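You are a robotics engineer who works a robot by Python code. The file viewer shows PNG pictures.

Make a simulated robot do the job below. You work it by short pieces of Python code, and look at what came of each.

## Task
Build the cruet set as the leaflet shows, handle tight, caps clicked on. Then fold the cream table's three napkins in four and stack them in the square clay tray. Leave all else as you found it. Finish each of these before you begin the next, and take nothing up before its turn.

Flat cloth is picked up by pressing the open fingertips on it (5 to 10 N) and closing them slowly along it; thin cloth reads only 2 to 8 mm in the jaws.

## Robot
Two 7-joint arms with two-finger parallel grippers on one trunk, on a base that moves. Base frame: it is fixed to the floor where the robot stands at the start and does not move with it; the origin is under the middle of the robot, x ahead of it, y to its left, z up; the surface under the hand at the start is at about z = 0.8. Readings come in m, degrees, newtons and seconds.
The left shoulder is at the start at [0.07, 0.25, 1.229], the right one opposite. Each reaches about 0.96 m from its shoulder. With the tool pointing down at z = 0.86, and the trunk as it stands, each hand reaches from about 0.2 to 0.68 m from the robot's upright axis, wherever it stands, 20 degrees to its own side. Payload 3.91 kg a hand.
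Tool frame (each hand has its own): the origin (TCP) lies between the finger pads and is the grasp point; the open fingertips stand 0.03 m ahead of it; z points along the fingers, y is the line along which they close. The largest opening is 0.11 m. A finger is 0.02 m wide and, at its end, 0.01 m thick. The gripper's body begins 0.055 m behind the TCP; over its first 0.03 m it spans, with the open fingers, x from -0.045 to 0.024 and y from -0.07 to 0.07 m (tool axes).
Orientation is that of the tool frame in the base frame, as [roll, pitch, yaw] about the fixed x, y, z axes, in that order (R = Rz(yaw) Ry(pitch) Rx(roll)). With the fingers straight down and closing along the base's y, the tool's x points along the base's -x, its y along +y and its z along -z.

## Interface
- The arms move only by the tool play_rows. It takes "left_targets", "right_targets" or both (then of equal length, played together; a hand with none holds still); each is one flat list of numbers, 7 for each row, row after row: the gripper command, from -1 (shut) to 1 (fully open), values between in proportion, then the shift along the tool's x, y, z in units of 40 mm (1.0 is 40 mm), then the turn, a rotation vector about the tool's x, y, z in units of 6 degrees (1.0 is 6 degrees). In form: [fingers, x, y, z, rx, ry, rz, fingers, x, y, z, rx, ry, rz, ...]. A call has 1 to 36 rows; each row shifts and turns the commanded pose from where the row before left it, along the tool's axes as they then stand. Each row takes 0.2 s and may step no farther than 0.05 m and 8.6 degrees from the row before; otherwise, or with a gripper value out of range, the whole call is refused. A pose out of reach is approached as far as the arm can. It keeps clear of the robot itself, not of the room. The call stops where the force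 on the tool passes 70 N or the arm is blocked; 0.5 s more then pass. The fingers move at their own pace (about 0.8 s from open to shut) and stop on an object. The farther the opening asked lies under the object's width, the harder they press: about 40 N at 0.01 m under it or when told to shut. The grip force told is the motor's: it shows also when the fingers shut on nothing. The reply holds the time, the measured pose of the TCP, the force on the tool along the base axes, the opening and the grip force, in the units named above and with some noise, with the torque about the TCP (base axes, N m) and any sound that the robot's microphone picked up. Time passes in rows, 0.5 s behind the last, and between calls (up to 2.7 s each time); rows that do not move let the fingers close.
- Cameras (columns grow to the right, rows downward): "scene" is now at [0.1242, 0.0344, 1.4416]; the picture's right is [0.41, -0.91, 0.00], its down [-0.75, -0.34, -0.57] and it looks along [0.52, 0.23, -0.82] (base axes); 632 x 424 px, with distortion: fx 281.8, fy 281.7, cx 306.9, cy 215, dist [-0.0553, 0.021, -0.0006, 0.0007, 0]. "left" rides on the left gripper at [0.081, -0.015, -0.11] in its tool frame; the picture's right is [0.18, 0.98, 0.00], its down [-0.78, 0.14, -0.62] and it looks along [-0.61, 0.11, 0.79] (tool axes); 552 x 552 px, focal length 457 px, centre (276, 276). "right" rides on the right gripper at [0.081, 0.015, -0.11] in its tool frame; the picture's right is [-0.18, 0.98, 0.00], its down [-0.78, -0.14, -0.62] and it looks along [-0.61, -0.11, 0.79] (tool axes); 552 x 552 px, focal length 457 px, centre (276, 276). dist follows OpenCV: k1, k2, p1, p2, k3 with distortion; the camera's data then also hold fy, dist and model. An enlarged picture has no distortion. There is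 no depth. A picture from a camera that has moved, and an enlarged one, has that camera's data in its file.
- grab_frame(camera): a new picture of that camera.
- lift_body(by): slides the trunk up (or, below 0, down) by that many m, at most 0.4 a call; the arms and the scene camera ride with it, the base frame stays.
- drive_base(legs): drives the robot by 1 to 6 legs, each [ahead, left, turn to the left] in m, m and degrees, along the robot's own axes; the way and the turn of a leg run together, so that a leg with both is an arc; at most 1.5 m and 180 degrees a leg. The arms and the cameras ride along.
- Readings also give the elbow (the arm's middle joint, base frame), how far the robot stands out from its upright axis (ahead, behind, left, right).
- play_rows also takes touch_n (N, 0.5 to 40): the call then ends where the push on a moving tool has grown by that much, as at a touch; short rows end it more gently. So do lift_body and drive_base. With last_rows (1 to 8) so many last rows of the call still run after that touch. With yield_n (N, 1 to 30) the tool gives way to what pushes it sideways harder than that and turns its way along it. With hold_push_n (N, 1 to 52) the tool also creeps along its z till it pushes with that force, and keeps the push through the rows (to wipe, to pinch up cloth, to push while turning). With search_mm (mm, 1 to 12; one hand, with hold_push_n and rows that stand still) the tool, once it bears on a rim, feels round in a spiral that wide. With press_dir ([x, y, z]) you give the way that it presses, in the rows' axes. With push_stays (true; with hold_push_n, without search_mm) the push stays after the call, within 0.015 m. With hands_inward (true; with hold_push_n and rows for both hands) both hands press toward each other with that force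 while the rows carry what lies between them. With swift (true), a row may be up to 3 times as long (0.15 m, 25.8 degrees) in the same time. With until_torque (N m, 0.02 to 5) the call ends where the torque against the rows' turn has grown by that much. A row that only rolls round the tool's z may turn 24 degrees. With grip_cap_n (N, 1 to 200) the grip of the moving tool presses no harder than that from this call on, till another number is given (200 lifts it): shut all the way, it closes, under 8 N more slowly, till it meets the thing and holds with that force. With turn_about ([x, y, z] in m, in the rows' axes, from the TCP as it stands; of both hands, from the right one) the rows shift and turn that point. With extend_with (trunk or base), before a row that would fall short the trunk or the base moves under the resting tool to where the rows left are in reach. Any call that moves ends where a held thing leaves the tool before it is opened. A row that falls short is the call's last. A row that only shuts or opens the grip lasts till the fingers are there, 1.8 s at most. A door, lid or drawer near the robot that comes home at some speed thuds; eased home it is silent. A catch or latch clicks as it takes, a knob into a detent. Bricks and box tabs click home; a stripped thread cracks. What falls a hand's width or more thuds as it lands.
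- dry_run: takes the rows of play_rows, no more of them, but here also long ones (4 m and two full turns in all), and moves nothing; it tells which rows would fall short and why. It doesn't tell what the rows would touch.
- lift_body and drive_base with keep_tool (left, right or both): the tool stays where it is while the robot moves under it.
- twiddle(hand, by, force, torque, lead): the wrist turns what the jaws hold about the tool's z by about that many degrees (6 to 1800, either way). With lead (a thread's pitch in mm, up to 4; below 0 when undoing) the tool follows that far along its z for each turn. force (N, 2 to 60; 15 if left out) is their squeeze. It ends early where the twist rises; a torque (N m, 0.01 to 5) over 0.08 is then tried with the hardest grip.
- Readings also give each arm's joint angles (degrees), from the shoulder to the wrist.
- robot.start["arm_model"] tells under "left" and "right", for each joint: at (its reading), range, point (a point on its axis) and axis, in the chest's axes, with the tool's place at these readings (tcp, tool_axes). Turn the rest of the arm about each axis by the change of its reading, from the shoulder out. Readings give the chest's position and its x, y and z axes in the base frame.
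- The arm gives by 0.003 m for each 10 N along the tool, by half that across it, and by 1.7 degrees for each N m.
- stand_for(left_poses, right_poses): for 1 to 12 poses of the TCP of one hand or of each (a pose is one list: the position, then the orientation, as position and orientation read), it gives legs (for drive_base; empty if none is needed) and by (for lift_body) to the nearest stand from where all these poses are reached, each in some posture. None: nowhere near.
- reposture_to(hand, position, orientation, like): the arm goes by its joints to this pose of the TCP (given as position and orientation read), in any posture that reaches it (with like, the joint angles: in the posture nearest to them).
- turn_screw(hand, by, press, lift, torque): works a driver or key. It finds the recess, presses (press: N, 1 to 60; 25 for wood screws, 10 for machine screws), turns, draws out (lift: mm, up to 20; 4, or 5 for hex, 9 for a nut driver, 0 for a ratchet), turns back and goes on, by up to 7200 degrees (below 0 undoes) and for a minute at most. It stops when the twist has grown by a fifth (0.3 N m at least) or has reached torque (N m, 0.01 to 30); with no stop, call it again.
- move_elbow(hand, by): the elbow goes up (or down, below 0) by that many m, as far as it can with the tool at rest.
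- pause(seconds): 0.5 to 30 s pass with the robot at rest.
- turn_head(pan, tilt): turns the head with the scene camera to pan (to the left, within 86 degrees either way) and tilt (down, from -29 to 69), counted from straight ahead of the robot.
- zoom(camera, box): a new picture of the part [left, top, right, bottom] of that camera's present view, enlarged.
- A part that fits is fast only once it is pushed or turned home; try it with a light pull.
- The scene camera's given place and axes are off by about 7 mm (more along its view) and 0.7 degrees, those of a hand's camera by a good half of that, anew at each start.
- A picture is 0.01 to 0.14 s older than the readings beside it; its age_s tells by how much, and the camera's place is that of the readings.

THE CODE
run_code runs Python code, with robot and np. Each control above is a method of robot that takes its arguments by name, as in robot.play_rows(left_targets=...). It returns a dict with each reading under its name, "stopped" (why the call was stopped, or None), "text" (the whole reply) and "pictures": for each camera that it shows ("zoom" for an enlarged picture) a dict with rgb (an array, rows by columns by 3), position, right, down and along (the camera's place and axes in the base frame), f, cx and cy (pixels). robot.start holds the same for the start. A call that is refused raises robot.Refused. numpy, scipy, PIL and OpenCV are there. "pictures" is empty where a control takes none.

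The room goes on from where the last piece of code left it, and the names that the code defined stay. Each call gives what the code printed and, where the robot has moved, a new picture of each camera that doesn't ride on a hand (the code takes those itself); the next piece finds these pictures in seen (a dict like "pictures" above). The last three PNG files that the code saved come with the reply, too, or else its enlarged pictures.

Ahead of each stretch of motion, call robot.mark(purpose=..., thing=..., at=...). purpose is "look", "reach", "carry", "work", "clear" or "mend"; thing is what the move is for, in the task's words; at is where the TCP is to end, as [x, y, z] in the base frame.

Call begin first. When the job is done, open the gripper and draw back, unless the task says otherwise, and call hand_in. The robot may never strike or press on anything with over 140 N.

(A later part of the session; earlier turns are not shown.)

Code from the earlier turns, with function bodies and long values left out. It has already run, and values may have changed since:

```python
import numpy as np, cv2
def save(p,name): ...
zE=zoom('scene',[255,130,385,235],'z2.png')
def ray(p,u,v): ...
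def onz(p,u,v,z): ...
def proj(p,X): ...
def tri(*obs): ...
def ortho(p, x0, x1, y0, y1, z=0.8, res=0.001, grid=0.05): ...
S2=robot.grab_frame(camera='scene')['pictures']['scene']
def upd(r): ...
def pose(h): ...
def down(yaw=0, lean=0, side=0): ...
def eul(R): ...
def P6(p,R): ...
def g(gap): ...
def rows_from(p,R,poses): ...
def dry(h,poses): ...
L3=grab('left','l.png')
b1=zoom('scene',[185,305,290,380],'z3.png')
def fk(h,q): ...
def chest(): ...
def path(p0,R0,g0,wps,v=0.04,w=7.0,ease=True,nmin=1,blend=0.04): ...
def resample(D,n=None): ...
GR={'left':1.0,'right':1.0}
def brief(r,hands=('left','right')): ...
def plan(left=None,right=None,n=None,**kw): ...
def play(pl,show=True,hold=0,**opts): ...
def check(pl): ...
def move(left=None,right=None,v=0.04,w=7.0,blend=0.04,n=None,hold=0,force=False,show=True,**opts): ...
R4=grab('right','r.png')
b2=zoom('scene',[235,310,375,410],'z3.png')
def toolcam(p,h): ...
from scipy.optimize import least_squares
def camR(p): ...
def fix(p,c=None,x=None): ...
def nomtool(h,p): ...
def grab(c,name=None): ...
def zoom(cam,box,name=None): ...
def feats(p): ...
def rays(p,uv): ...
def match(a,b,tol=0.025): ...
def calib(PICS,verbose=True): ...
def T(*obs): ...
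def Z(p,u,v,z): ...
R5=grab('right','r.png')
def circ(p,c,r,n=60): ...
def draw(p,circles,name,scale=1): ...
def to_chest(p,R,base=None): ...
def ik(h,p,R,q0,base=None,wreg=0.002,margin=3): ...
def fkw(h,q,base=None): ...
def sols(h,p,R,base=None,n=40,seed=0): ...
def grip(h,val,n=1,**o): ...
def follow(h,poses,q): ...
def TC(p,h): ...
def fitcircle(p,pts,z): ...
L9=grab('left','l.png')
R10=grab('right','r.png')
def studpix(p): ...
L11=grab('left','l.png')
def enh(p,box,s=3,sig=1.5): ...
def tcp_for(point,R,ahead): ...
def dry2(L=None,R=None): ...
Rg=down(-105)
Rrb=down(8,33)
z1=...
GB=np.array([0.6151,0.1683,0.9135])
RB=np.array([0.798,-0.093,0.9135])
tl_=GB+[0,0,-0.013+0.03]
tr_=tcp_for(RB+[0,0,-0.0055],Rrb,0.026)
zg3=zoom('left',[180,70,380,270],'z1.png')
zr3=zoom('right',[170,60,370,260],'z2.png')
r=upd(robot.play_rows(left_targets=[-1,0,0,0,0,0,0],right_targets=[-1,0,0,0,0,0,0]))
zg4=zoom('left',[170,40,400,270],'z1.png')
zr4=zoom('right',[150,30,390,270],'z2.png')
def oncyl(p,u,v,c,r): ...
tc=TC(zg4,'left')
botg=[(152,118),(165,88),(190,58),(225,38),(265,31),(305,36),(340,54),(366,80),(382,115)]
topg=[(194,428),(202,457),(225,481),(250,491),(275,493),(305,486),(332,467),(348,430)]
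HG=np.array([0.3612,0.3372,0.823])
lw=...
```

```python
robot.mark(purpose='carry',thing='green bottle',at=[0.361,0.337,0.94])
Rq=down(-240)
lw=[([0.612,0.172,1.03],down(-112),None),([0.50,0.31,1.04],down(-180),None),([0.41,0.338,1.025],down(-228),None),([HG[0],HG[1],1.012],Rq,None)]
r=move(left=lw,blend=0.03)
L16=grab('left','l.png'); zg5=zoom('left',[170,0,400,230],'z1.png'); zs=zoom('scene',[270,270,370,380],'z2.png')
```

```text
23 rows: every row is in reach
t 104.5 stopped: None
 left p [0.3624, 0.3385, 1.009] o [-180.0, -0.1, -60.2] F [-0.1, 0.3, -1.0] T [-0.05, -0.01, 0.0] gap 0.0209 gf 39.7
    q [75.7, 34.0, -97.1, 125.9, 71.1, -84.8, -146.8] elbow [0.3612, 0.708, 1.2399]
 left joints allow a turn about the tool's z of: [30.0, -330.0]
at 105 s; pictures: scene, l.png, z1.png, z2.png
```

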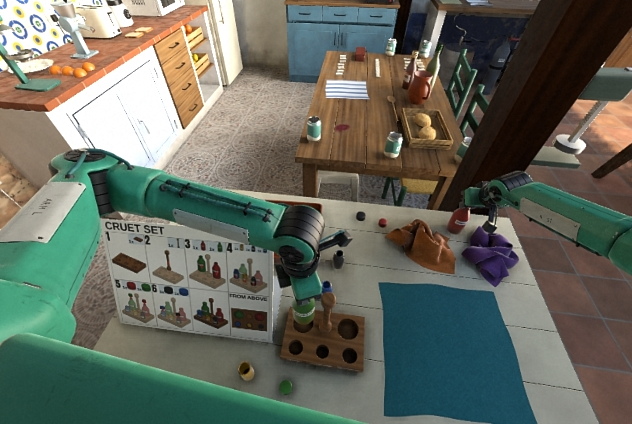

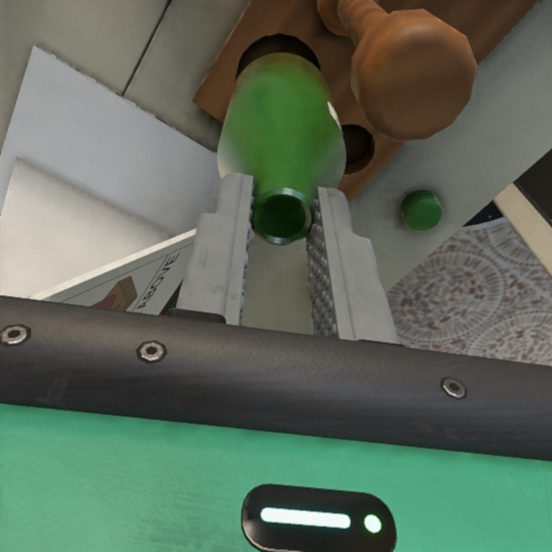

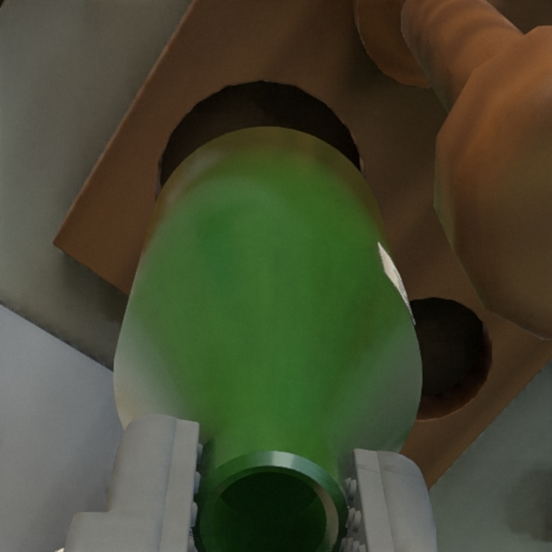

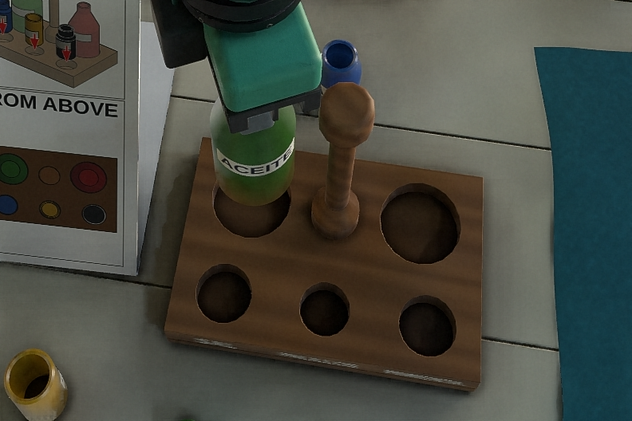

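```python
def refine(p,pts,c,w=6):
    # snap rough edge points to the strongest radial gradient
    im=cv2.GaussianBlur(p['rgb'].astype(np.float32),(0,0),1.0); out=[]
    for q in np.array(pts,float):
        d=q-np.array(c,float); d/=np.linalg.norm(d); s=np.arange(-w,w+0.01,0.25); P=(q[None]+s[:,None]*d).astype(np.float32)
        v=cv2.remap(im,P[:,0][None],P[:,1][None],cv2.INTER_LINEAR)[0]; gr=np.linalg.norm(v[4:]-v[:-4],axis=1); out.append(P[2+gr.argmax()])
    return np.array(out)
hp=refine(zg5,[(159,180),(165,148),(182,119),(205,98),(230,85),(263,81),(297,86),(325,103),(345,125),(358,155)],(260,183))
bp=refine(zg5,[(160,197),(178,167),(205,143),(235,130),(265,126),(300,131),(330,146),(355,168)],(266,240),3)
pL,RL=pose('left')
for z in(0.821,0.824,0.827): print('hole',fitcircle(fix(zg5),hp,z))
zb=pL[2]-0.132
print('bottle',fitcircle(fix(zg5),bp,zb),fitcircle(TC(zg5,'left'),bp,0.132))
print('corner',Z(zg5,53,243,0.824), T((zg5,53,243),(L11,399,214)) if 0 else '')
ftp=refine(zg5,[(355,15),(362,45),(378,68),(400,82),(420,87)],(420,20),4); print('handle foot',fitcircle(fix(zg5),ftp,0.835))
print('small',fitcircle(fix(zg5),refine(zg5,[(412,299),(445,299),(472,311),(489,340),(489,372),(472,400),(445,415),(420,419)],(430,358),4),0.824))
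```

```text
hole (array([0.3623, 0.3369, 0.821 ]), np.float64(0.026436928531154997), np.float64(0.00019061858823693836))
hole (array([0.3628, 0.3363, 0.824 ]), np.float64(0.026171053789239354), np.float64(0.00018870154754083157))
hole (array([0.3634, 0.3357, 0.827 ]), np.float64(0.02590517904731984), np.float64(0.00018678450684124145))
bottle (array([0.3629, 0.335 , 0.877 ]), np.float64(0.026030228573245245), np.float64(8.482562638843782e-05)) (array([0.002 , 0.0003, 0.132 ]), np.float64(0.026143766460512096), np.float64(8.576783172907498e-05))
corner [0.397  0.3807 0.824 ] 
handle foot (array([0.3619, 0.2779, 0.835 ]), np.float64(0.01761737255710103), np.float64(0.00011579733807604367))
small (array([0.2985, 0.3407, 0.824 ]), np.float64(0.017989691710111205), np.float64(0.00017014367851235848))
at 105 s; pictures: none, as the robot has not moved
```

```python
def descend(h,dxy,zs,grip=None,**o):
    p,R=pose(h); gq=GR[h] if grip is None else grip
    ps=[(np.array([*(p[:2]+np.array(dxy)*min(1,(k+1)/2)),z]),R,gq) for k,z in enumerate(zs)]
    return play({h:ps},**o)
z0=pose('left')[0][2]
r=descend('left',[-0.0007,0.002],[z0-0.008,z0-0.022,z0-0.036,z0-0.044],show=False)
z0=pose('left')[0][2]
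r=descend('left',[0,0],list(np.arange(z0-0.003,0.926,-0.003)),touch_n=4)
L17=grab('left','l.png'); zs=zoom('scene',[270,270,370,380],'z2.png')
```

```text
t 108.2 stopped: stopped in row 9 (left hand): the force on the tool changed by as much as was asked; the commanded pose now lies on the row's line, as far along as the tool got
 left p [0.3619, 0.3393, 0.9424] o [-179.9, 0.0, -60.2] F [0.1, 1.0, -0.2] T [0.02, 0.03, 0.0] gap 0.0209 gf 40.1
    q [70.0, 33.2, -101.5, 121.4, 63.4, -80.4, -148.0] elbow [0.353, 0.7032, 1.205]
 left joints allow a turn about the tool's z of: [30.0, -350.0]
 stopped in row 9 (left hand): the force on the tool changed by as much as was asked; the commanded pose now lies on the row's line, as far along as the tool got
at 108 s; pictures: scene, l.png, z2.png
```

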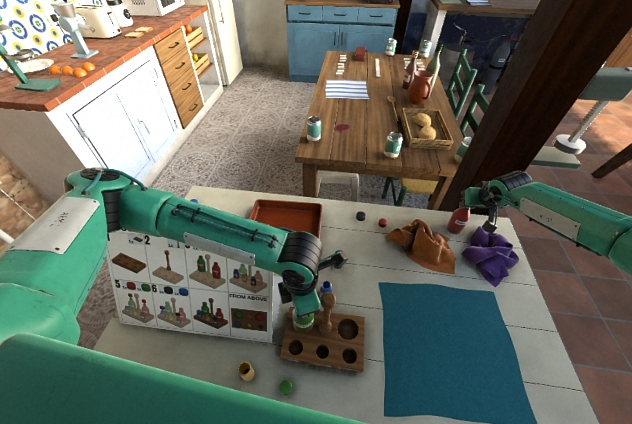

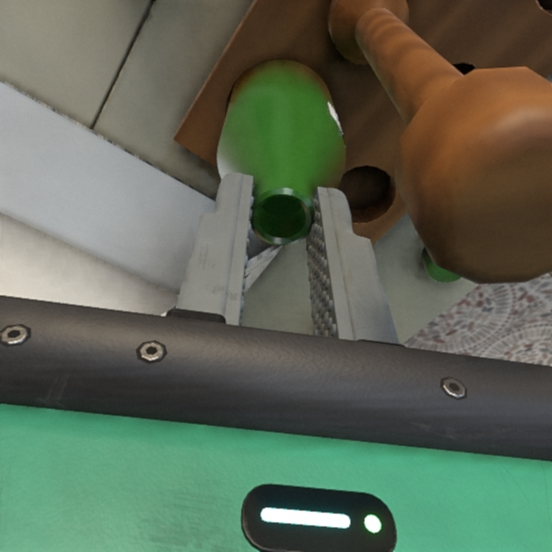

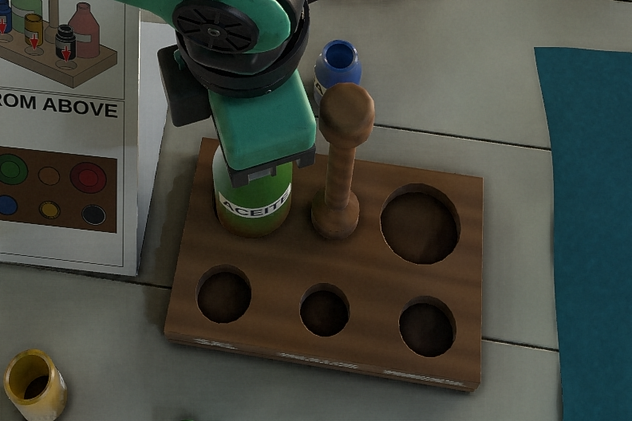

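```python
zy=zoom('scene',[220,345,310,405],'z1.png')
print('yellow top',T((b2,102,283),(z1,365,180),(zs,28,372)))
print('blue top',T((zE,110,319),(L3,63,59),(L9,184,195),(R5,182,267)))
print('black top',T((zE,211,210),(L3,57,144),(L9,71,257),(R4,215,70)))
YJ=T((b2,102,283),(z1,365,180),(zs,28,372))[0]; BJ=T((zE,110,319),(L3,63,59),(L9,184,195),(R5,182,267))[0]; KJ=T((zE,211,210),(L3,57,144),(L9,71,257),(R4,215,70))[0]
print('yellow label',oncyl(z1,411,181,YJ,0.0145))
print('blue label',oncyl(zE,107,366,BJ,0.0165),oncyl(R10,183,303,BJ,0.0165))
save(np.hstack([cv2.resize(L3['rgb'][100:180,30:110],None,fx=5,fy=5),cv2.resize(R4['rgb'][25:105,180:260],None,fx=5,fy=5),cv2.resize(L9['rgb'][195:275,45:125],None,fx=5,fy=5)]),'z2.png')
```

```text
Traceback (most recent call last):
  File "code53", line 3, in <module>
    print('yellow top',T((b2,102,283),(z1,365,180),(zs,28,372)))
                       ~^^^^^^^^^^^^^^^^^^^^^^^^^^^^^^^^^^^^^^^
  File "code18", line 83, in T
    def T(*obs): return tri(*[(fix(p),u,v) for p,u,v in obs])
                               ~~~^^^
  File "code18", line 8, in fix
    if x is None: x=CAL[c or p['cam']]
                             ~^^^^^^^
TypeError: 'float' object is not subscriptable
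at 108 s; pictures: z1.png
```

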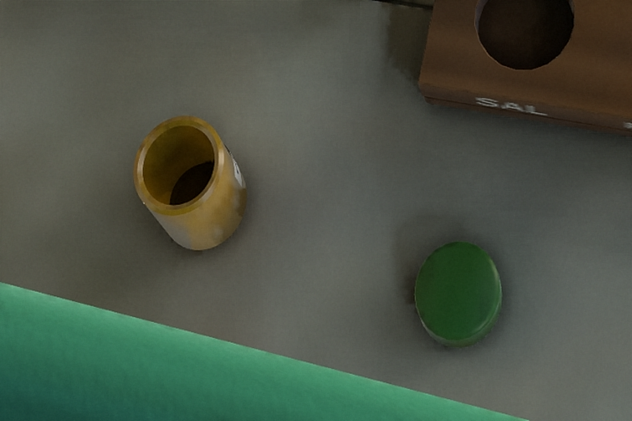

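```python
YJ,e=T((b2,102,283),(zy,178,165),(S2,116,346)); print('yellow',YJ,e)
BJ,e=T((zE,110,319),(L3,63,59),(L9,184,195),(R5,182,267)); print('blue',BJ,e)
KJ,e=T((zE,211,210),(L3,57,144),(L9,71,257),(R4,215,70)); print('black',KJ,e)
print('green cap',T((zy,458,290),(b2,252,353),(R5,506,160),(L16,422,212)))
print('yellow label edge',oncyl(zy,238,185,YJ,0.0145))
print('blue label',oncyl(zE,111,368,BJ,0.0165),oncyl(R10,183,303,BJ,0.0165))
save(np.hstack([cv2.resize(L3['rgb'][100:180,30:110],None,fx=5,fy=5),cv2.resize(R4['rgb'][25:105,180:260],None,fx=5,fy=5),cv2.resize(L9['rgb'][195:275,45:125],None,fx=5,fy=5)]),'z2.png')
```

```text
yellow [0.2234 0.4443 0.8523] [0.0009, 0.001, 0.0002]
blue [0.4618 0.296  0.8626] [0.0014, 0.0019, 0.0036, 0.0012]
black [0.5693 0.278  0.8603] [0.0027, 0.0014, 0.0041, 0.003]
green cap (array([0.2138, 0.3457, 0.8138]), [0.0017, 0.002, 0.0012, 0.0043])
yellow label edge (np.float64(-76.06873198840559), np.float64(0.8186383626130869))
blue label (np.float64(-166.03863340156312), np.float64(0.83209775787689)) (np.float64(-173.38664161551625), np.float64(0.832925917004954))
at 108 s; pictures: z2.png
```

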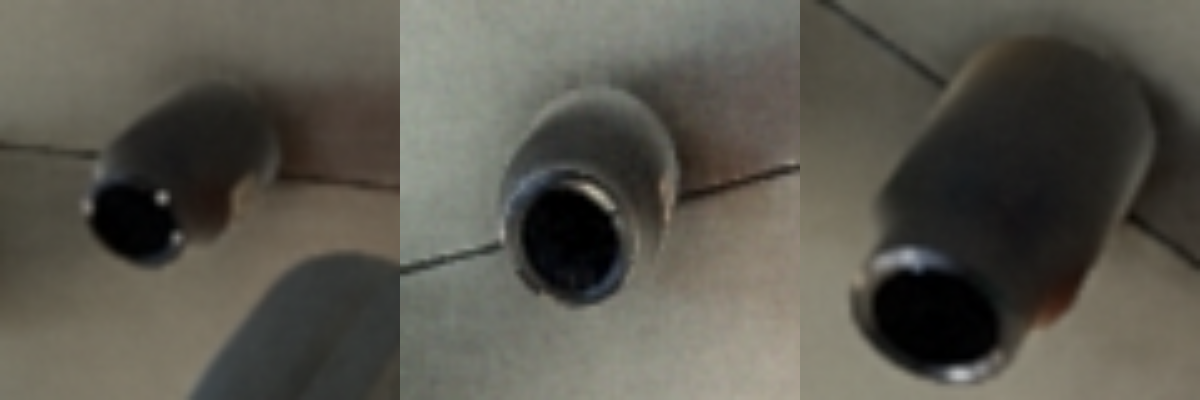

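```python
Ry=down(-238,15); gy=np.array([YJ[0],YJ[1],0.840]); pL=pose('left')[0]
pR,RR=pose('right'); Rq=down(18,33)
bt=RR.inv().apply(np.array([RB[0],RB[1],0.80])-pR); print('bottom in tool',bt)
HR=np.array([0.371,0.2253,0.827])
def tcp_b(b,R): return np.array(b)-R.apply(bt)
lw=[(pL+[0,0,0.075],None,g(0.04)),([0.27,0.41,1.03],down(-238,8),g(0.05)),(tcp_for(gy+[0,0,0.075],Ry,0.02),Ry,g(0.055))]
rw=[(tcp_b([0.785,-0.09,0.90],RR),RR,None),(tcp_b([0.45,0.13,0.90],down(15,33)),down(15,33),None),(tcp_b([0.371,0.20,0.875],Rq),Rq,None),(tcp_b([0.371,0.2253,0.865],Rq),Rq,None)]
pl=plan(left=lw,right=rw,blend=0.03); ok=check(pl)
print(np.round([p for p,_,_ in pl['left']],3).tolist())
if ok:
    robot.mark(purpose='clear',thing='green bottle',at=[float(a) for a in pL+[0,0,0.075]])
    r=grip('left',g(0.04))
    robot.mark(purpose='carry',thing='red bottle',at=[float(a) for a in tcp_b([0.371,0.2253,0.81],Rq)])
    r=play(pl)
    L18=grab('left','l.png'); R18=grab('right','r.png'); zs=zoom('scene',[270,270,390,380],'z2.png')
```

```text
bottom in tool [0.0605 0.     0.1182]
18 rows: every row is in reach
[[0.362, 0.339, 0.946], [0.362, 0.339, 0.956], [0.362, 0.339, 0.972], [0.362, 0.339, 0.992], [0.358, 0.343, 1.007], [0.349, 0.35, 1.017], [0.334, 0.36, 1.021], [0.318, 0.373, 1.023], [0.302, 0.385, 1.026], [0.287, 0.397, 1.027], [0.274, 0.407, 1.023], [0.263, 0.415, 1.012], [0.254, 0.421, 0.996], [0.246, 0.426, 0.978], [0.238, 0.432, 0.961], [0.232, 0.436, 0.946], [0.228, 0.439, 0.937], [0.226, 0.44, 0.934]]
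t 108.8 stopped: None
 left p [0.3626, 0.3399, 0.9428] o [-179.9, 0.1, -60.2] F [0.1, 0.5, 0.4] T [-0.06, 0.02, 0.0] gap 0.0400 gf 0.0
    q [70.1, 33.3, -101.5, 121.4, 63.5, -80.4, -148.2] elbow [0.3531, 0.7041, 1.2061]
 left joints allow a turn about the tool's z of: [30.0, -350.0]
t 113.5 stopped: None
 left p [0.2256, 0.4403, 0.933] o [179.7, 14.8, -58.0] F [0.2, 0.3, 0.3] T [-0.04, 0.03, 0.01] gap 0.0560 gf 0.1
    q [65.9, 42.5, -110.7, 137.3, 60.3, -90.7, -137.1] elbow [0.3071, 0.757, 1.1951]
 right p [0.3586, 0.2208, 0.9965] o [180.0, 33.1, -162.2] F [-0.2, -0.5, -1.4] T [0.09, -0.02, 0.04] gap 0.0206 gf 40.0
    q [68.0, 27.0, -104.0, 133.9, -154.0, 89.0, -86.4] elbow [0.3669, -0.1639, 1.185]
 left joints allow a turn about the tool's z of: [50.0, -320.0]
 right joints allow a turn about the tool's z of: [280.0, -140.0]
at 114 s; pictures: scene, l.png, r.png, z2.png
```

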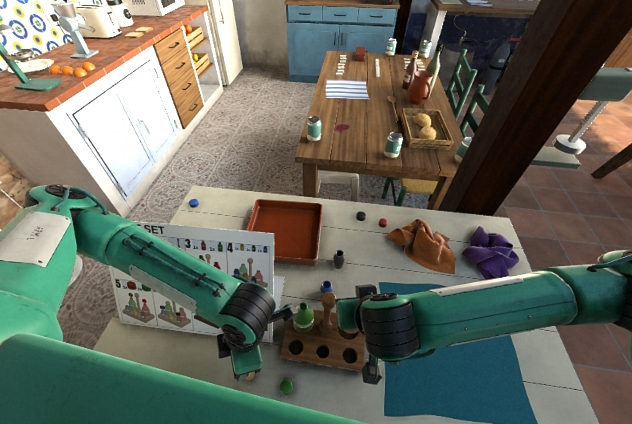

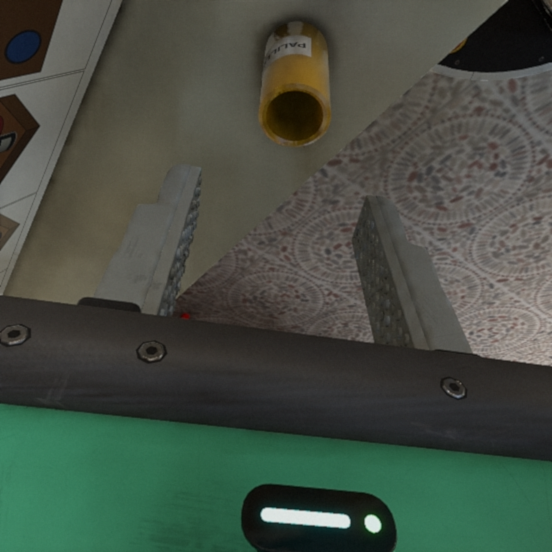

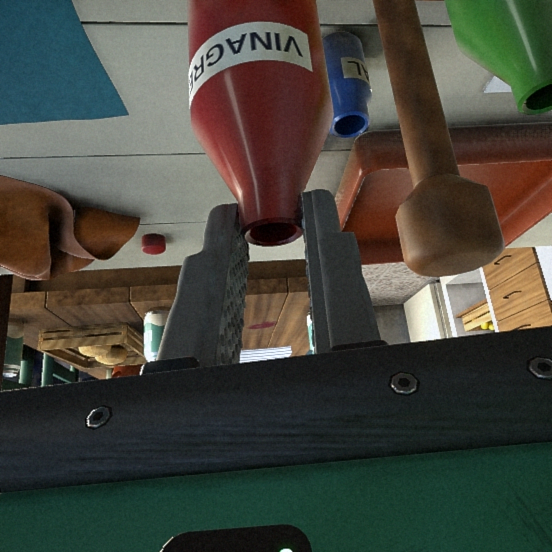

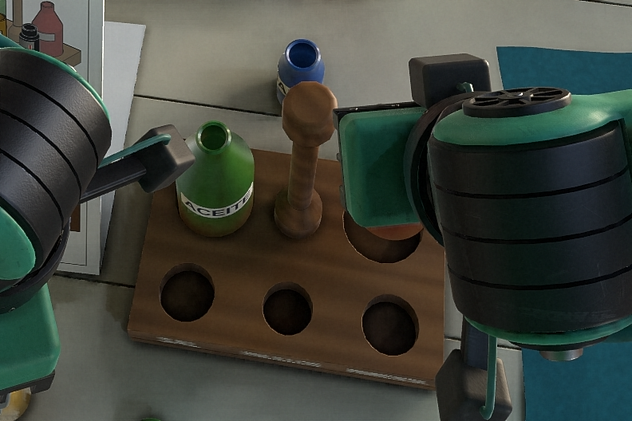

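```python
def ringpts(p,c,r,w=5,a0=0,a1=360,n=40):
    a=np.radians(np.linspace(a0,a1,n,endpoint=False)); P=proj(fix(p),np.array(c)+np.stack([r*np.cos(a),r*np.sin(a),0*a],1))
    return refine(p,P,proj(fix(p),c),w)
def robustcircle(p,c,r,w=5,**k):
    c=np.array(c,float)
    for it in range(3):
        pts=ringpts(p,c,r,w if it==0 else max(2,w/2),**k); Q=np.array([onz(fix(p),u,v,c[2]) for u,v in pts])[:,:2]
        s=least_squares(lambda x:np.linalg.norm(Q-x[:2],axis=1)-x[2],[c[0],c[1],r],loss='cauchy',f_scale=0.0003); c[:2]=s.x[:2]; r=s.x[2]
    return c,r
H0={'G':([0.3632,0.3402],0.0265),'R':([0.371,0.2253],0.0265),'B':([0.2992,0.3443],0.018),'Y':([0.3038,0.279],0.016),'K':([0.3077,0.2133],0.018)}
for nm,p,su in(('b1',b1,(312,167)),('b2',b2,(398,124))):
    out={k:robustcircle(p,[*c,0.826],r) for k,(c,r) in H0.items()}
    print(nm,{k:(np.round(c[:2],4).tolist(),round(r,4)) for k,(c,r) in out.items()},'stud foot',Z(p,*su,0.826))
    draw(p,list(out.values())+[([0.3655,0.2828,0.826],0.004),([0.3655,0.2828,0.84],0.003)],'z1.png' if nm=='b1' else 'z2.png',2)
zk=zoom('right',[340,0,552,290],'z3.png')
```

```text
b1 {'G': ([0.3643, 0.3397], np.float64(0.0268)), 'R': ([0.3716, 0.2243], np.float64(0.0269)), 'B': ([0.3002, 0.3437], np.float64(0.018)), 'Y': ([0.3044, 0.2781], np.float64(0.016)), 'K': ([0.3085, 0.2124], np.float64(0.018))} stud foot [0.3633 0.282  0.826 ]
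b2 {'G': ([0.3646, 0.3406], np.float64(0.0268)), 'R': ([0.3719, 0.2253], np.float64(0.0268)), 'B': ([0.3006, 0.3446], np.float64(0.0179)), 'Y': ([0.3047, 0.2789], np.float64(0.016)), 'K': ([0.3088, 0.2134], np.float64(0.0179))} stud foot [0.3644 0.2822 0.826 ]
at 114 s; pictures: z1.png, z2.png, z3.png
```

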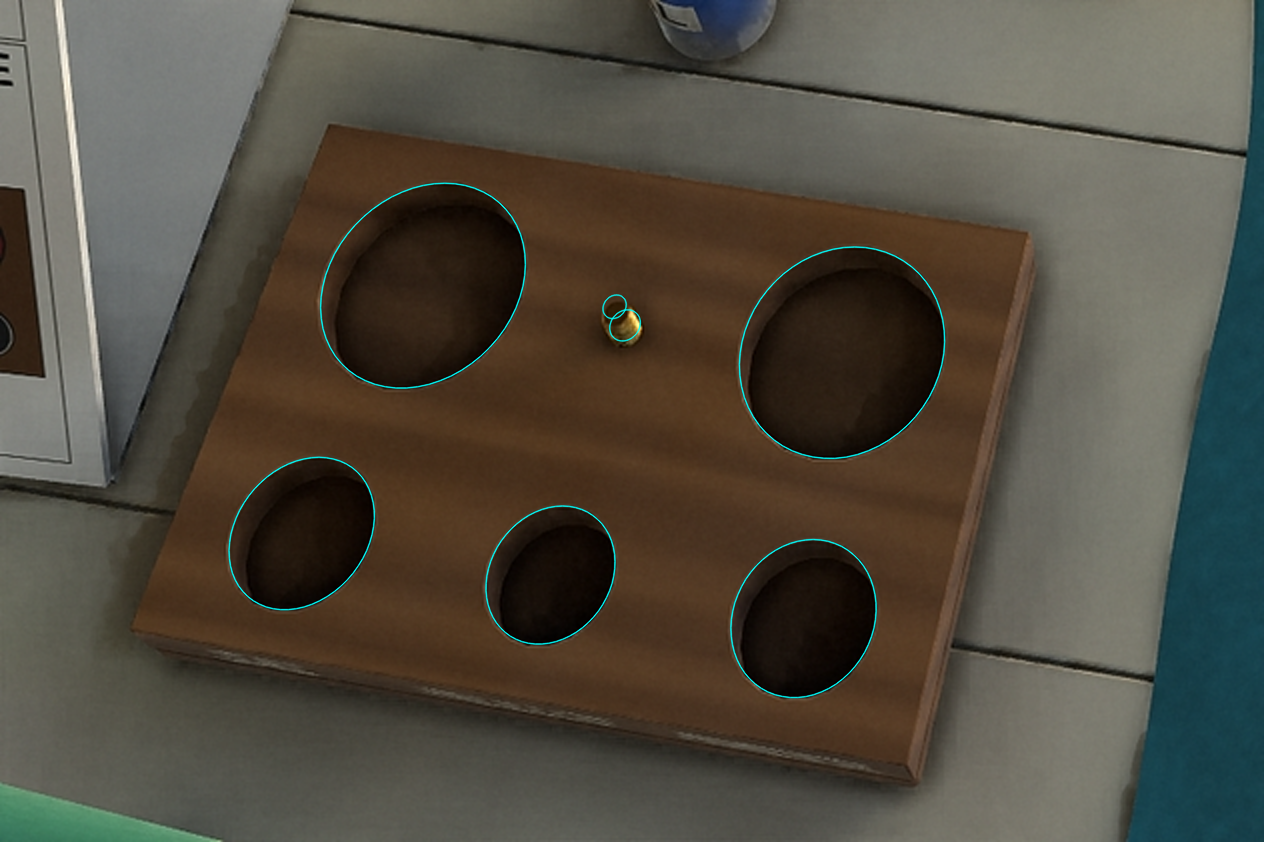

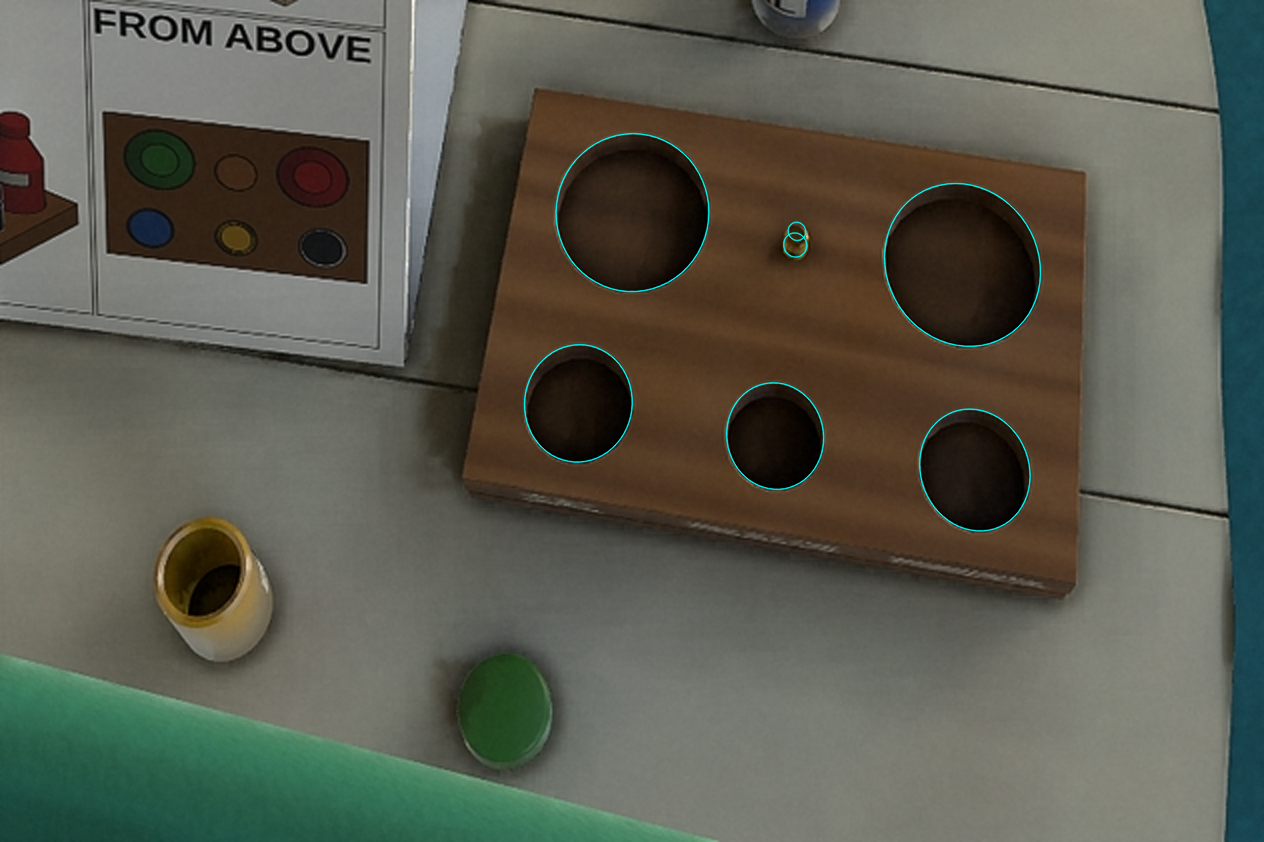

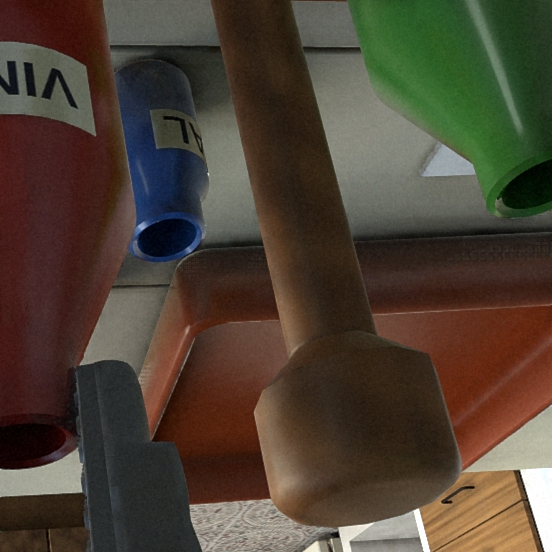

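```python
REL={'R':np.array([0.0075,-0.0571]),'G':np.array([0.0002,0.0582]),'B':np.array([-0.0638,0.0622]),'Y':np.array([-0.0597,-0.0035]),'K':np.array([-0.0556,-0.069])}
def azim(p,pts):
    return np.array([np.arctan2(*ray(fix(p),u,v)[1][1::-1]) for u,v in pts])
def hedge(p,pts,w=6):
    return np.array([refine(p,[q],(q[0]-100,q[1]),w)[0] for q in pts])
def cyl(p,lp,rp,r,w=5):
    a=azim(p,hedge(p,lp,w)); b=azim(p,hedge(p,rp,w)); m=(np.median(a)+np.median(b))/2; h=abs(np.median(a)-np.median(b))/2
    o=fix(p)['position']; D=r/np.sin(h); print('  az',np.round(np.degrees(a),2),np.round(np.degrees(b),2))
    return o[:2]+D*np.array([np.cos(m),np.sin(m)]),D
print('shaft',cyl(zk,[(216,20),(227,70),(248,170),(262,235),(281,320)],[(296,20),(308,70),(331,170),(346,235),(367,310)],0.008))
print('knob',cyl(zk,[(257,425),(261,450),(266,480)],[(437,380),(445,405),(453,435)],0.0157))
print('green top',Z(zk,533,182,0.9225),Z(zk,533,182,0.925))
print('blue top',Z(zk,168,238,0.862))
pR,RR=pose('right'); print('bottle bottom',pR+RR.apply(bt))
zq=zoom('right',[150,0,390,240],'z1.png')
print('bottle',cyl(zq,[(90,20),(90,60),(91,110)],[(388,20),(395,60),(402,110)],0.025))
print('neck',fitcircle(fix(zk),[(0,420),(40,413),(70,420),(78,440),(60,458),(25,467),(0,468)],pR[2]-0.0186))
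print('camera',fix(zk)['position'])
```

```text
az [30.63 30.56 30.64 30.56 30.59] [36.48 36.48 36.48 36.37 36.34]
shaft (array([0.3629, 0.2824]), np.float64(0.155736385065186))
  az [27.59 27.59 27.59] [39.18 39.35 39.16]
knob (array([0.3629, 0.2819]), np.float64(0.15547830829967907))
green top [0.3632 0.3384 0.9225] [0.3604 0.3355 0.925 ]
blue top [0.461  0.2976 0.862 ]
bottle bottom [0.3718 0.2251 0.8645]
  az [1.17 0.91 0.57] [21.89 21.93 21.92]
bottle (array([0.3675, 0.2235]), np.float64(0.13716130160358148))
neck (array([0.3712, 0.2234, 0.9779]), np.float64(0.010985545014809283), np.float64(0.0006784750389972234))
camera [0.2331 0.1964 1.0425]
at 114 s; pictures: z1.png
```

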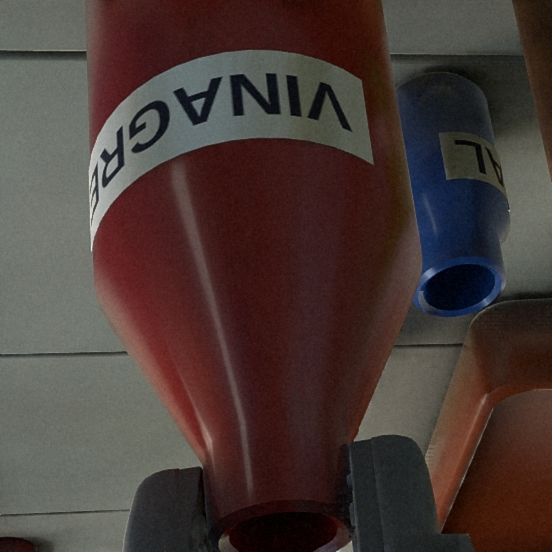

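```python
z0=pose('right')[0][2]
r=descend('right',[-0.0008,0.0006],[z0-0.006,z0-0.013,z0-0.020,z0-0.026,z0-0.031]+list(np.arange(z0-0.034,0.928,-0.003)),touch_n=4)
R19=grab('right','r.png'); zs=zoom('scene',[270,270,390,380],'z2.png'); zy2=zoom('left',[225,10,365,150],'z1.png')
```

```text
t 117.2 stopped: stopped in row 15 (right hand): the force on the tool changed by as much as was asked; the commanded pose now lies on the row's line, as far along as the tool got
 right p [0.358, 0.2219, 0.942] o [180.0, 33.1, -162.3] F [0.1, -0.3, -1.0] T [0.09, 0.01, 0.04] gap 0.0206 gf 40.0
    q [63.8, 26.7, -108.4, 128.7, -160.9, 84.5, -85.7] elbow [0.3559, -0.162, 1.1589]
 right joints allow a turn about the tool's z of: [270.0, -130.0]
 stopped in row 15 (right hand): the force on the tool changed by as much as was asked; the commanded pose now lies on the row's line, as far along as the tool got
at 117 s; pictures: scene, r.png, z2.png, z1.png
```

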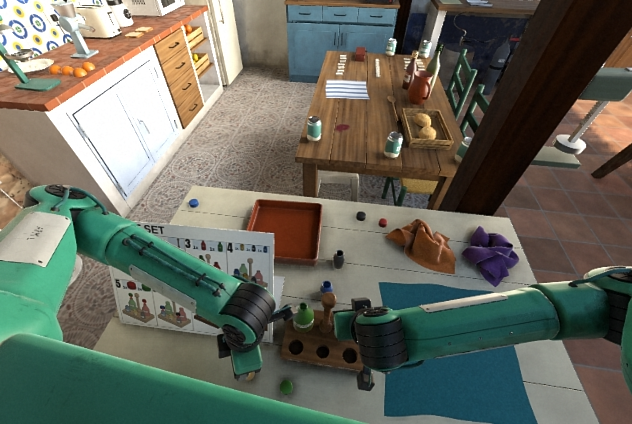

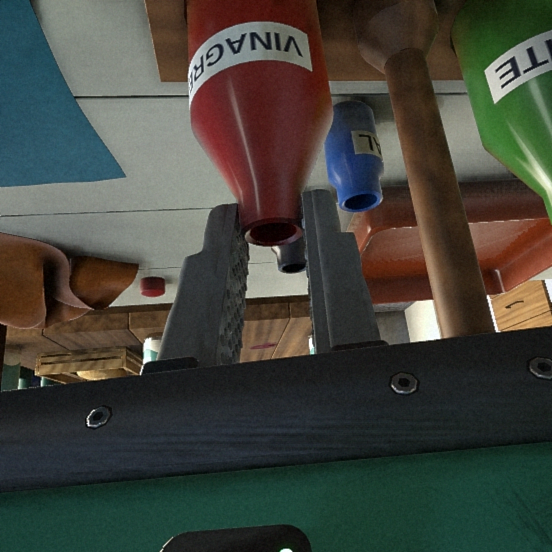

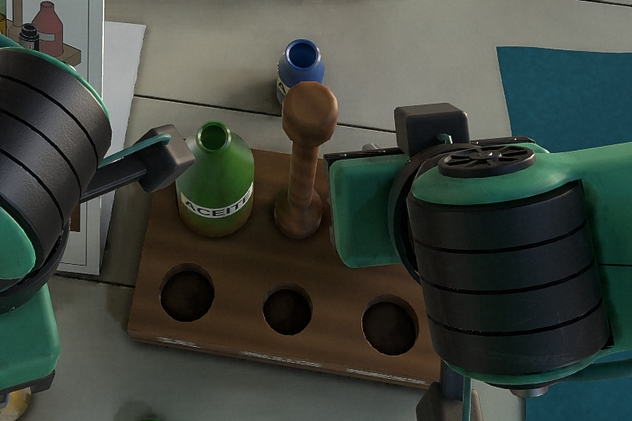

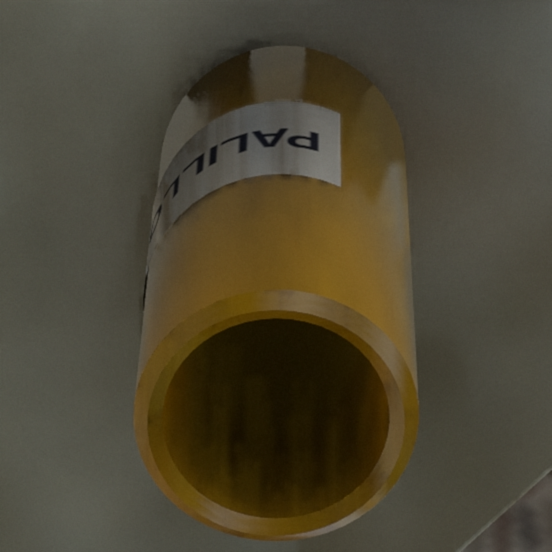

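```python
inner=refine(zy2,[(164,420),(178,365),(220,330),(275,319),(335,332),(375,368),(390,420),(375,468),(335,505),(278,518),(220,505),(178,468)],(277,418),4)
outer=refine(zy2,[(134,420),(145,465),(175,505),(222,533),(278,541),(335,530),(385,497),(411,455),(419,410)],(277,418),4)
bot=refine(zy2,[(170,125),(190,92),(225,60),(280,46),(335,58),(375,88),(397,122)],(283,160),4)
for z in(0.847,0.85,0.853): print(fitcircle(fix(zy2),inner,z),fitcircle(fix(zy2),outer,z-0.001))
for z in(0.798,0.801): print(fitcircle(fix(zy2),bot,z))
print(T((zy2,277,418),(zy,178,165)))
print('label',oncyl(zy2,341,150,YJ,0.0145))
Rk=down(-125,15); gk=np.array([KJ[0],KJ[1],0.85]); pR,RR=pose('right')
rw=[(pR+RR.apply([0,0,-0.03])+[0,-0.005,0.04],None,g(0.04)),([0.43,0.16,1.06],down(-25,22),g(0.045)),([0.57,0.25,1.02],down(-105,15),g(0.055)),(tcp_for(gk+[0,0,0.075],Rk,0.02),Rk,g(0.055))]
check(plan(right=rw+[(tcp_for(gk,Rk,0.02),Rk,g(0.055))]))
```

```text
(array([0.2172, 0.444 , 0.847 ]), np.float64(0.012207158232483894), np.float64(0.00041256958242323095)) (array([0.2168, 0.4445, 0.846 ]), np.float64(0.0155030701547835), np.float64(5.588623233527233e-05))
(array([0.2185, 0.4425, 0.85  ]), np.float64(0.0119947238729265), np.float64(0.0004053898643217157)) (array([0.2182, 0.443 , 0.849 ]), np.float64(0.015234834863117717), np.float64(5.491928452399167e-05))
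(array([0.2199, 0.441 , 0.853 ]), np.float64(0.011782289513364404), np.float64(0.00039821014621439776)) (array([0.2195, 0.4416, 0.852 ]), np.float64(0.014966599571467737), np.float64(5.3952336704169226e-05))
(array([0.2189, 0.4421, 0.798 ]), np.float64(0.01514616314652288), np.float64(2.99318683837195e-05))
(array([0.2199, 0.441 , 0.801 ]), np.float64(0.014940920944415997), np.float64(2.9526268469153363e-05))
(array([0.2213, 0.4419, 0.8545]), [0.002, 0.002])
label (np.float64(-99.72618078632333), np.float64(0.8130709586409093))
27 rows: every row is in reach
at 117 s; pictures: scene
```

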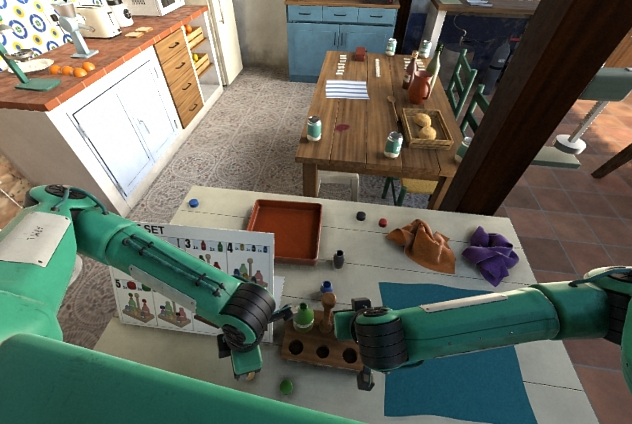

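```python
YJ=np.array([0.2195,0.4415,0.853]); gy=YJ+[0,0,-0.012]
robot.mark(purpose='clear',thing='red bottle',at=[float(a) for a in rw[0][0]])
r=grip('right',g(0.038))
robot.mark(purpose='reach',thing='yellow jar and black jar',at=[float(a) for a in tcp_for(gy,Ry,0.02)])
def pad(pl):
    n=max(len(v) for v in pl.values()); return {h:list(v)+[v[-1]]*(n-len(v)) for h,v in pl.items()}
pl=plan(left=[(tcp_for(gy+[0,0,0.03],Ry,0.02),Ry,g(0.05)),(tcp_for(gy,Ry,0.02),Ry,g(0.046))],right=rw,blend=0.03)
if check(pl):
    r=play(pl)
    zy3=zoom('left',[190,70,390,270],'z1.png'); draw(zy3,[(YJ+[0,0,-0.001],0.015),(YJ+[0,0,-0.052],0.015)],'z1.png')
    R20=grab('right','r.png'); zs=zoom('scene',[270,270,390,380],'z2.png')
```

```text
t 117.8 stopped: None
 right p [0.3582, 0.2211, 0.9422] o [180.0, 33.1, -162.3] F [-0.2, -0.5, -0.1] T [0.1, -0.02, 0.04] gap 0.0377 gf 0.1
    q [63.8, 26.9, -108.4, 128.8, -160.8, 84.4, -85.7] elbow [0.3551, -0.163, 1.16]
 right joints allow a turn about the tool's z of: [270.0, -130.0]
24 rows: every row is in reach
t 123.6 stopped: None
 left p [0.2227, 0.4369, 0.8609] o [180.0, 14.6, -57.9] F [0.2, 0.1, 0.4] T [-0.03, 0.02, 0.0] gap 0.0470 gf 0.1
    q [59.7, 40.0, -114.8, 129.0, 52.1, -85.5, -138.3] elbow [0.2999, 0.7438, 1.1592]
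 right p [0.5716, 0.2836, 0.9429] o [-179.8, 15.0, 55.3] F [-0.3, -0.1, 0.1] T [0.01, -0.06, 0.0] gap 0.0557 gf 0.0
    q [71.1, 1.6, -90.5, 62.2, -104.6, 95.1, 6.8] elbow [0.4089, 0.01, 1.197]
 left joints allow a turn about the tool's z of: [50.0, -340.0]
 right joints allow a turn about the tool's z of: [170.0, -180.0]
at 124 s; pictures: scene, z1.png, r.png, z2.png
```

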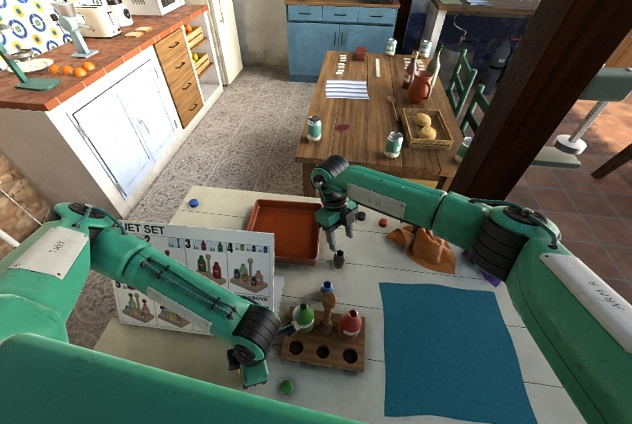

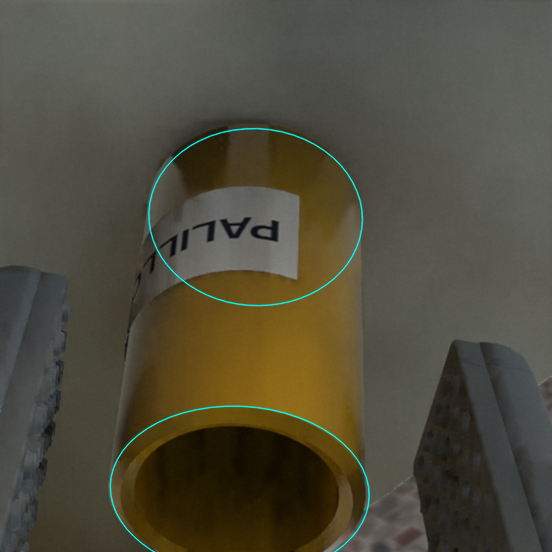

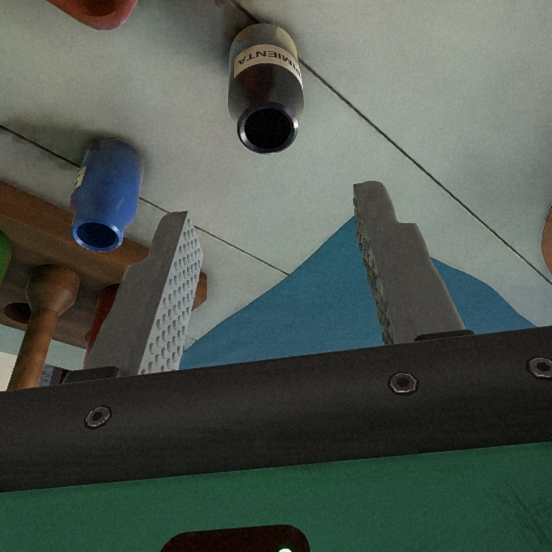

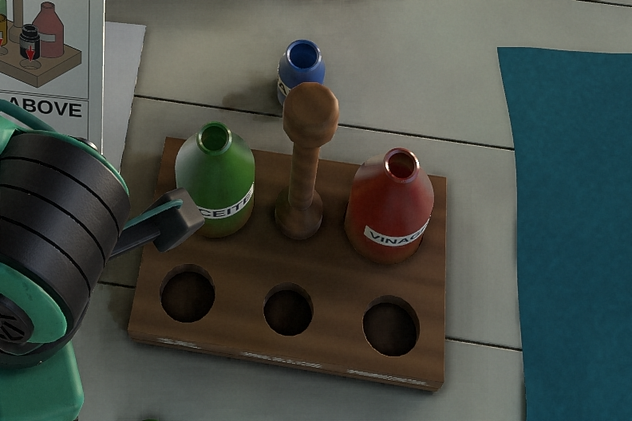

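```python
r=grip('left',-1)
pL,RL=pose('left'); zy4=zoom('left',[190,70,390,270],'z1.png')
by=RL.inv().apply(np.array([YJ[0],YJ[1],0.80])-pL); print('bottom in tool',by)
def tb(b,R,bt): return np.array(b)-R.apply(bt)
SL=np.array([0.3620,0.2787]); HY=SL+REL['Y']
Ws=[([YJ[0],YJ[1]-0.005,0.91],-228),([0.235,0.39,0.925],-150),([0.27,0.32,0.905],-60),([HY[0]-0.004,HY[1],0.875],-20),([HY[0],HY[1],0.858],-15)]
lw=[(tb(b,down(y,15),by),down(y,15),None) for b,y in Ws]
robot.mark(purpose='carry',thing='yellow jar',at=[float(a) for a in tb([*HY,0.81],down(-15,15),by)])
r=move(left=lw,w=8.3,blend=0.025)
L21=grab('left','l.png'); zy5=zoom('left',[170,0,390,220],'z2.png')
```

```text
t 124.4 stopped: None
 left p [0.2224, 0.4361, 0.8605] o [-180.0, 14.9, -57.9] F [0.0, 0.3, 0.6] T [-0.05, -0.01, -0.01] gap 0.0281 gf 39.9
    q [59.7, 39.7, -114.7, 128.9, 52.3, -85.7, -138.2] elbow [0.301, 0.742, 1.158]
 left joints allow a turn about the tool's z of: [50.0, -340.0]
bottom in tool [ 0.0096 -0.0004  0.06  ]
30 rows: every row is in reach
t 130.9 stopped: None
 left p [0.2953, 0.278, 0.9182] o [180.0, 14.9, 165.0] F [0.0, 0.4, 0.2] T [-0.05, 0.03, 0.0] gap 0.0281 gf 40.0
    q [29.7, 24.1, -76.5, 128.0, 21.6, -102.9, 68.8] elbow [0.2179, 0.646, 1.005]
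 left joints allow a turn about the tool's z of: [310.0, -160.0]
at 131 s; pictures: scene, z1.png, l.png, z2.png
```

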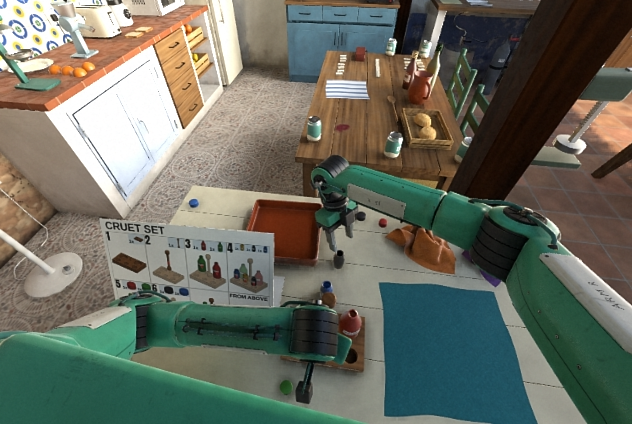

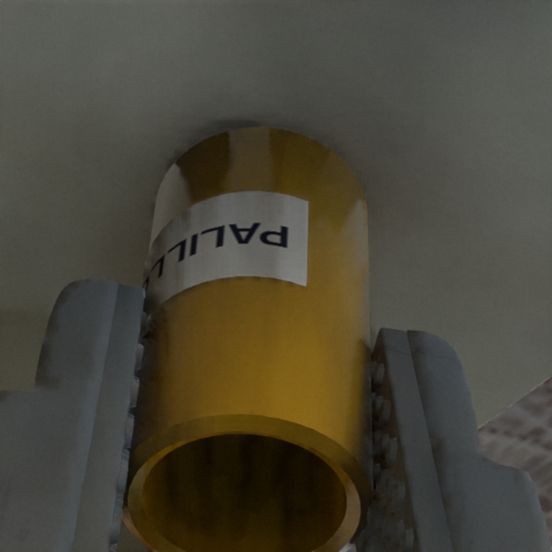

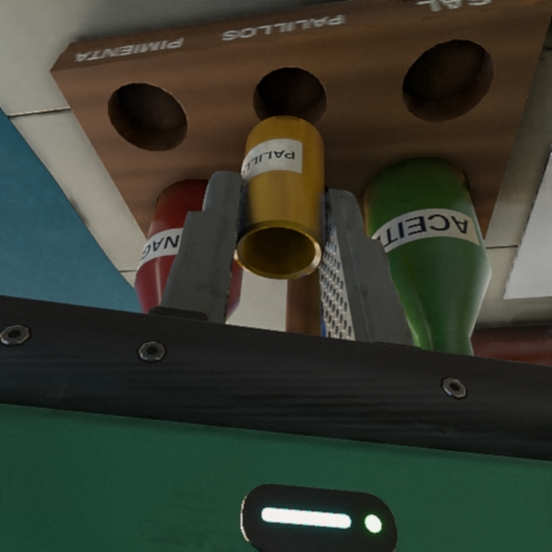

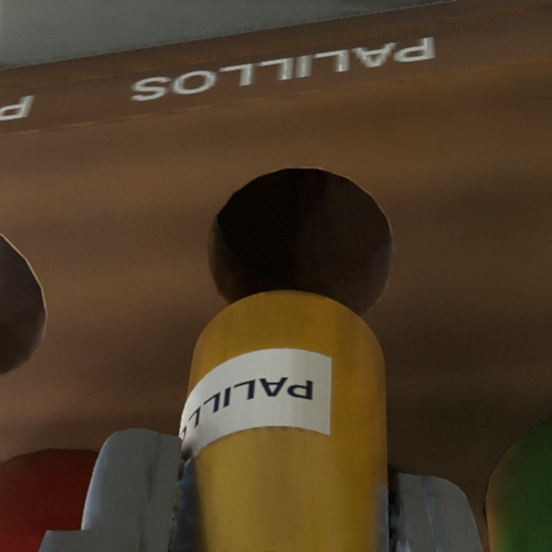

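```python
zw=zoom('left',[90,0,510,200],'z3.png')
def holes3(p,z,S,keys='BYK'):
    out={}
    for k in keys:
        out[k]=robustcircle(p,[*(S+REL[k]),z],{'B':0.018,'Y':0.016,'K':0.018,'G':0.0268,'R':0.0268}[k],w=8,**({'a0':60,'a1':300} if k=='Y' else {}))
    return out
for z in(0.822,0.825,0.828):
    o=holes3(zw,z,SL); print(z,{k:(np.round(c[:2],4).tolist(),round(float(r),4)) for k,(c,r) in o.items()},np.linalg.norm(o['B'][0]-o['K'][0]))
o=holes3(zw,0.825,SL); draw(zw,list(o.values()),'z3.png',2)
bp=refine(zy5,[(194,345),(207,322),(235,302),(265,292),(292,290),(325,296),(355,313),(375,335)],(290,365),3)
pL,RL=pose('left'); b=pL+RL.apply(by); print('pred',b)
for dz in(-0.002,0,0.002): print(fitcircle(fix(zy5),bp,b[2]+0.001+dz))
hp=refine(zy5,[(209,250),(215,215),(237,188),(270,171),(300,168),(335,173),(365,192),(387,220),(395,250),(388,283),(372,305),(218,285)],(302,250),4)
for z in(0.822,0.825,0.828): print(fitcircle(fix(zy5),hp,z))
```

```text
0.822 {'B': ([0.2996, 0.3421], 0.0181), 'Y': ([0.3041, 0.2761], 0.0161), 'K': ([0.3081, 0.2103], 0.018)} 0.1321461843361672
0.825 {'B': ([0.2979, 0.3413], 0.0178), 'Y': ([0.3022, 0.2763], 0.0159), 'K': ([0.3062, 0.2116], 0.0177)} 0.1299805450623555
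0.828 {'B': ([0.2961, 0.3404], 0.0175), 'Y': ([0.3003, 0.2765], 0.0156), 'K': ([0.3043, 0.2129], 0.0174)} 0.12778943636248957
pred [0.3011 0.276  0.8577]
(array([0.3026, 0.2752, 0.8567]), np.float64(0.01506891461819302), np.float64(3.7091383563487776e-05))
(array([0.3011, 0.2754, 0.8587]), np.float64(0.01486486112654107), np.float64(3.658911604501741e-05))
(array([0.2996, 0.2756, 0.8607]), np.float64(0.014660807634906254), np.float64(3.6086848529128315e-05))
(array([0.304 , 0.2761, 0.822 ]), np.float64(0.016100718609592196), np.float64(0.00018216194143173478))
(array([0.3021, 0.2763, 0.825 ]), np.float64(0.015835897958089283), np.float64(0.00017916578671307512))
(array([0.3003, 0.2765, 0.828 ]), np.float64(0.015571077306580684), np.float64(0.00017616963199731592))
at 131 s; pictures: z3.png
```

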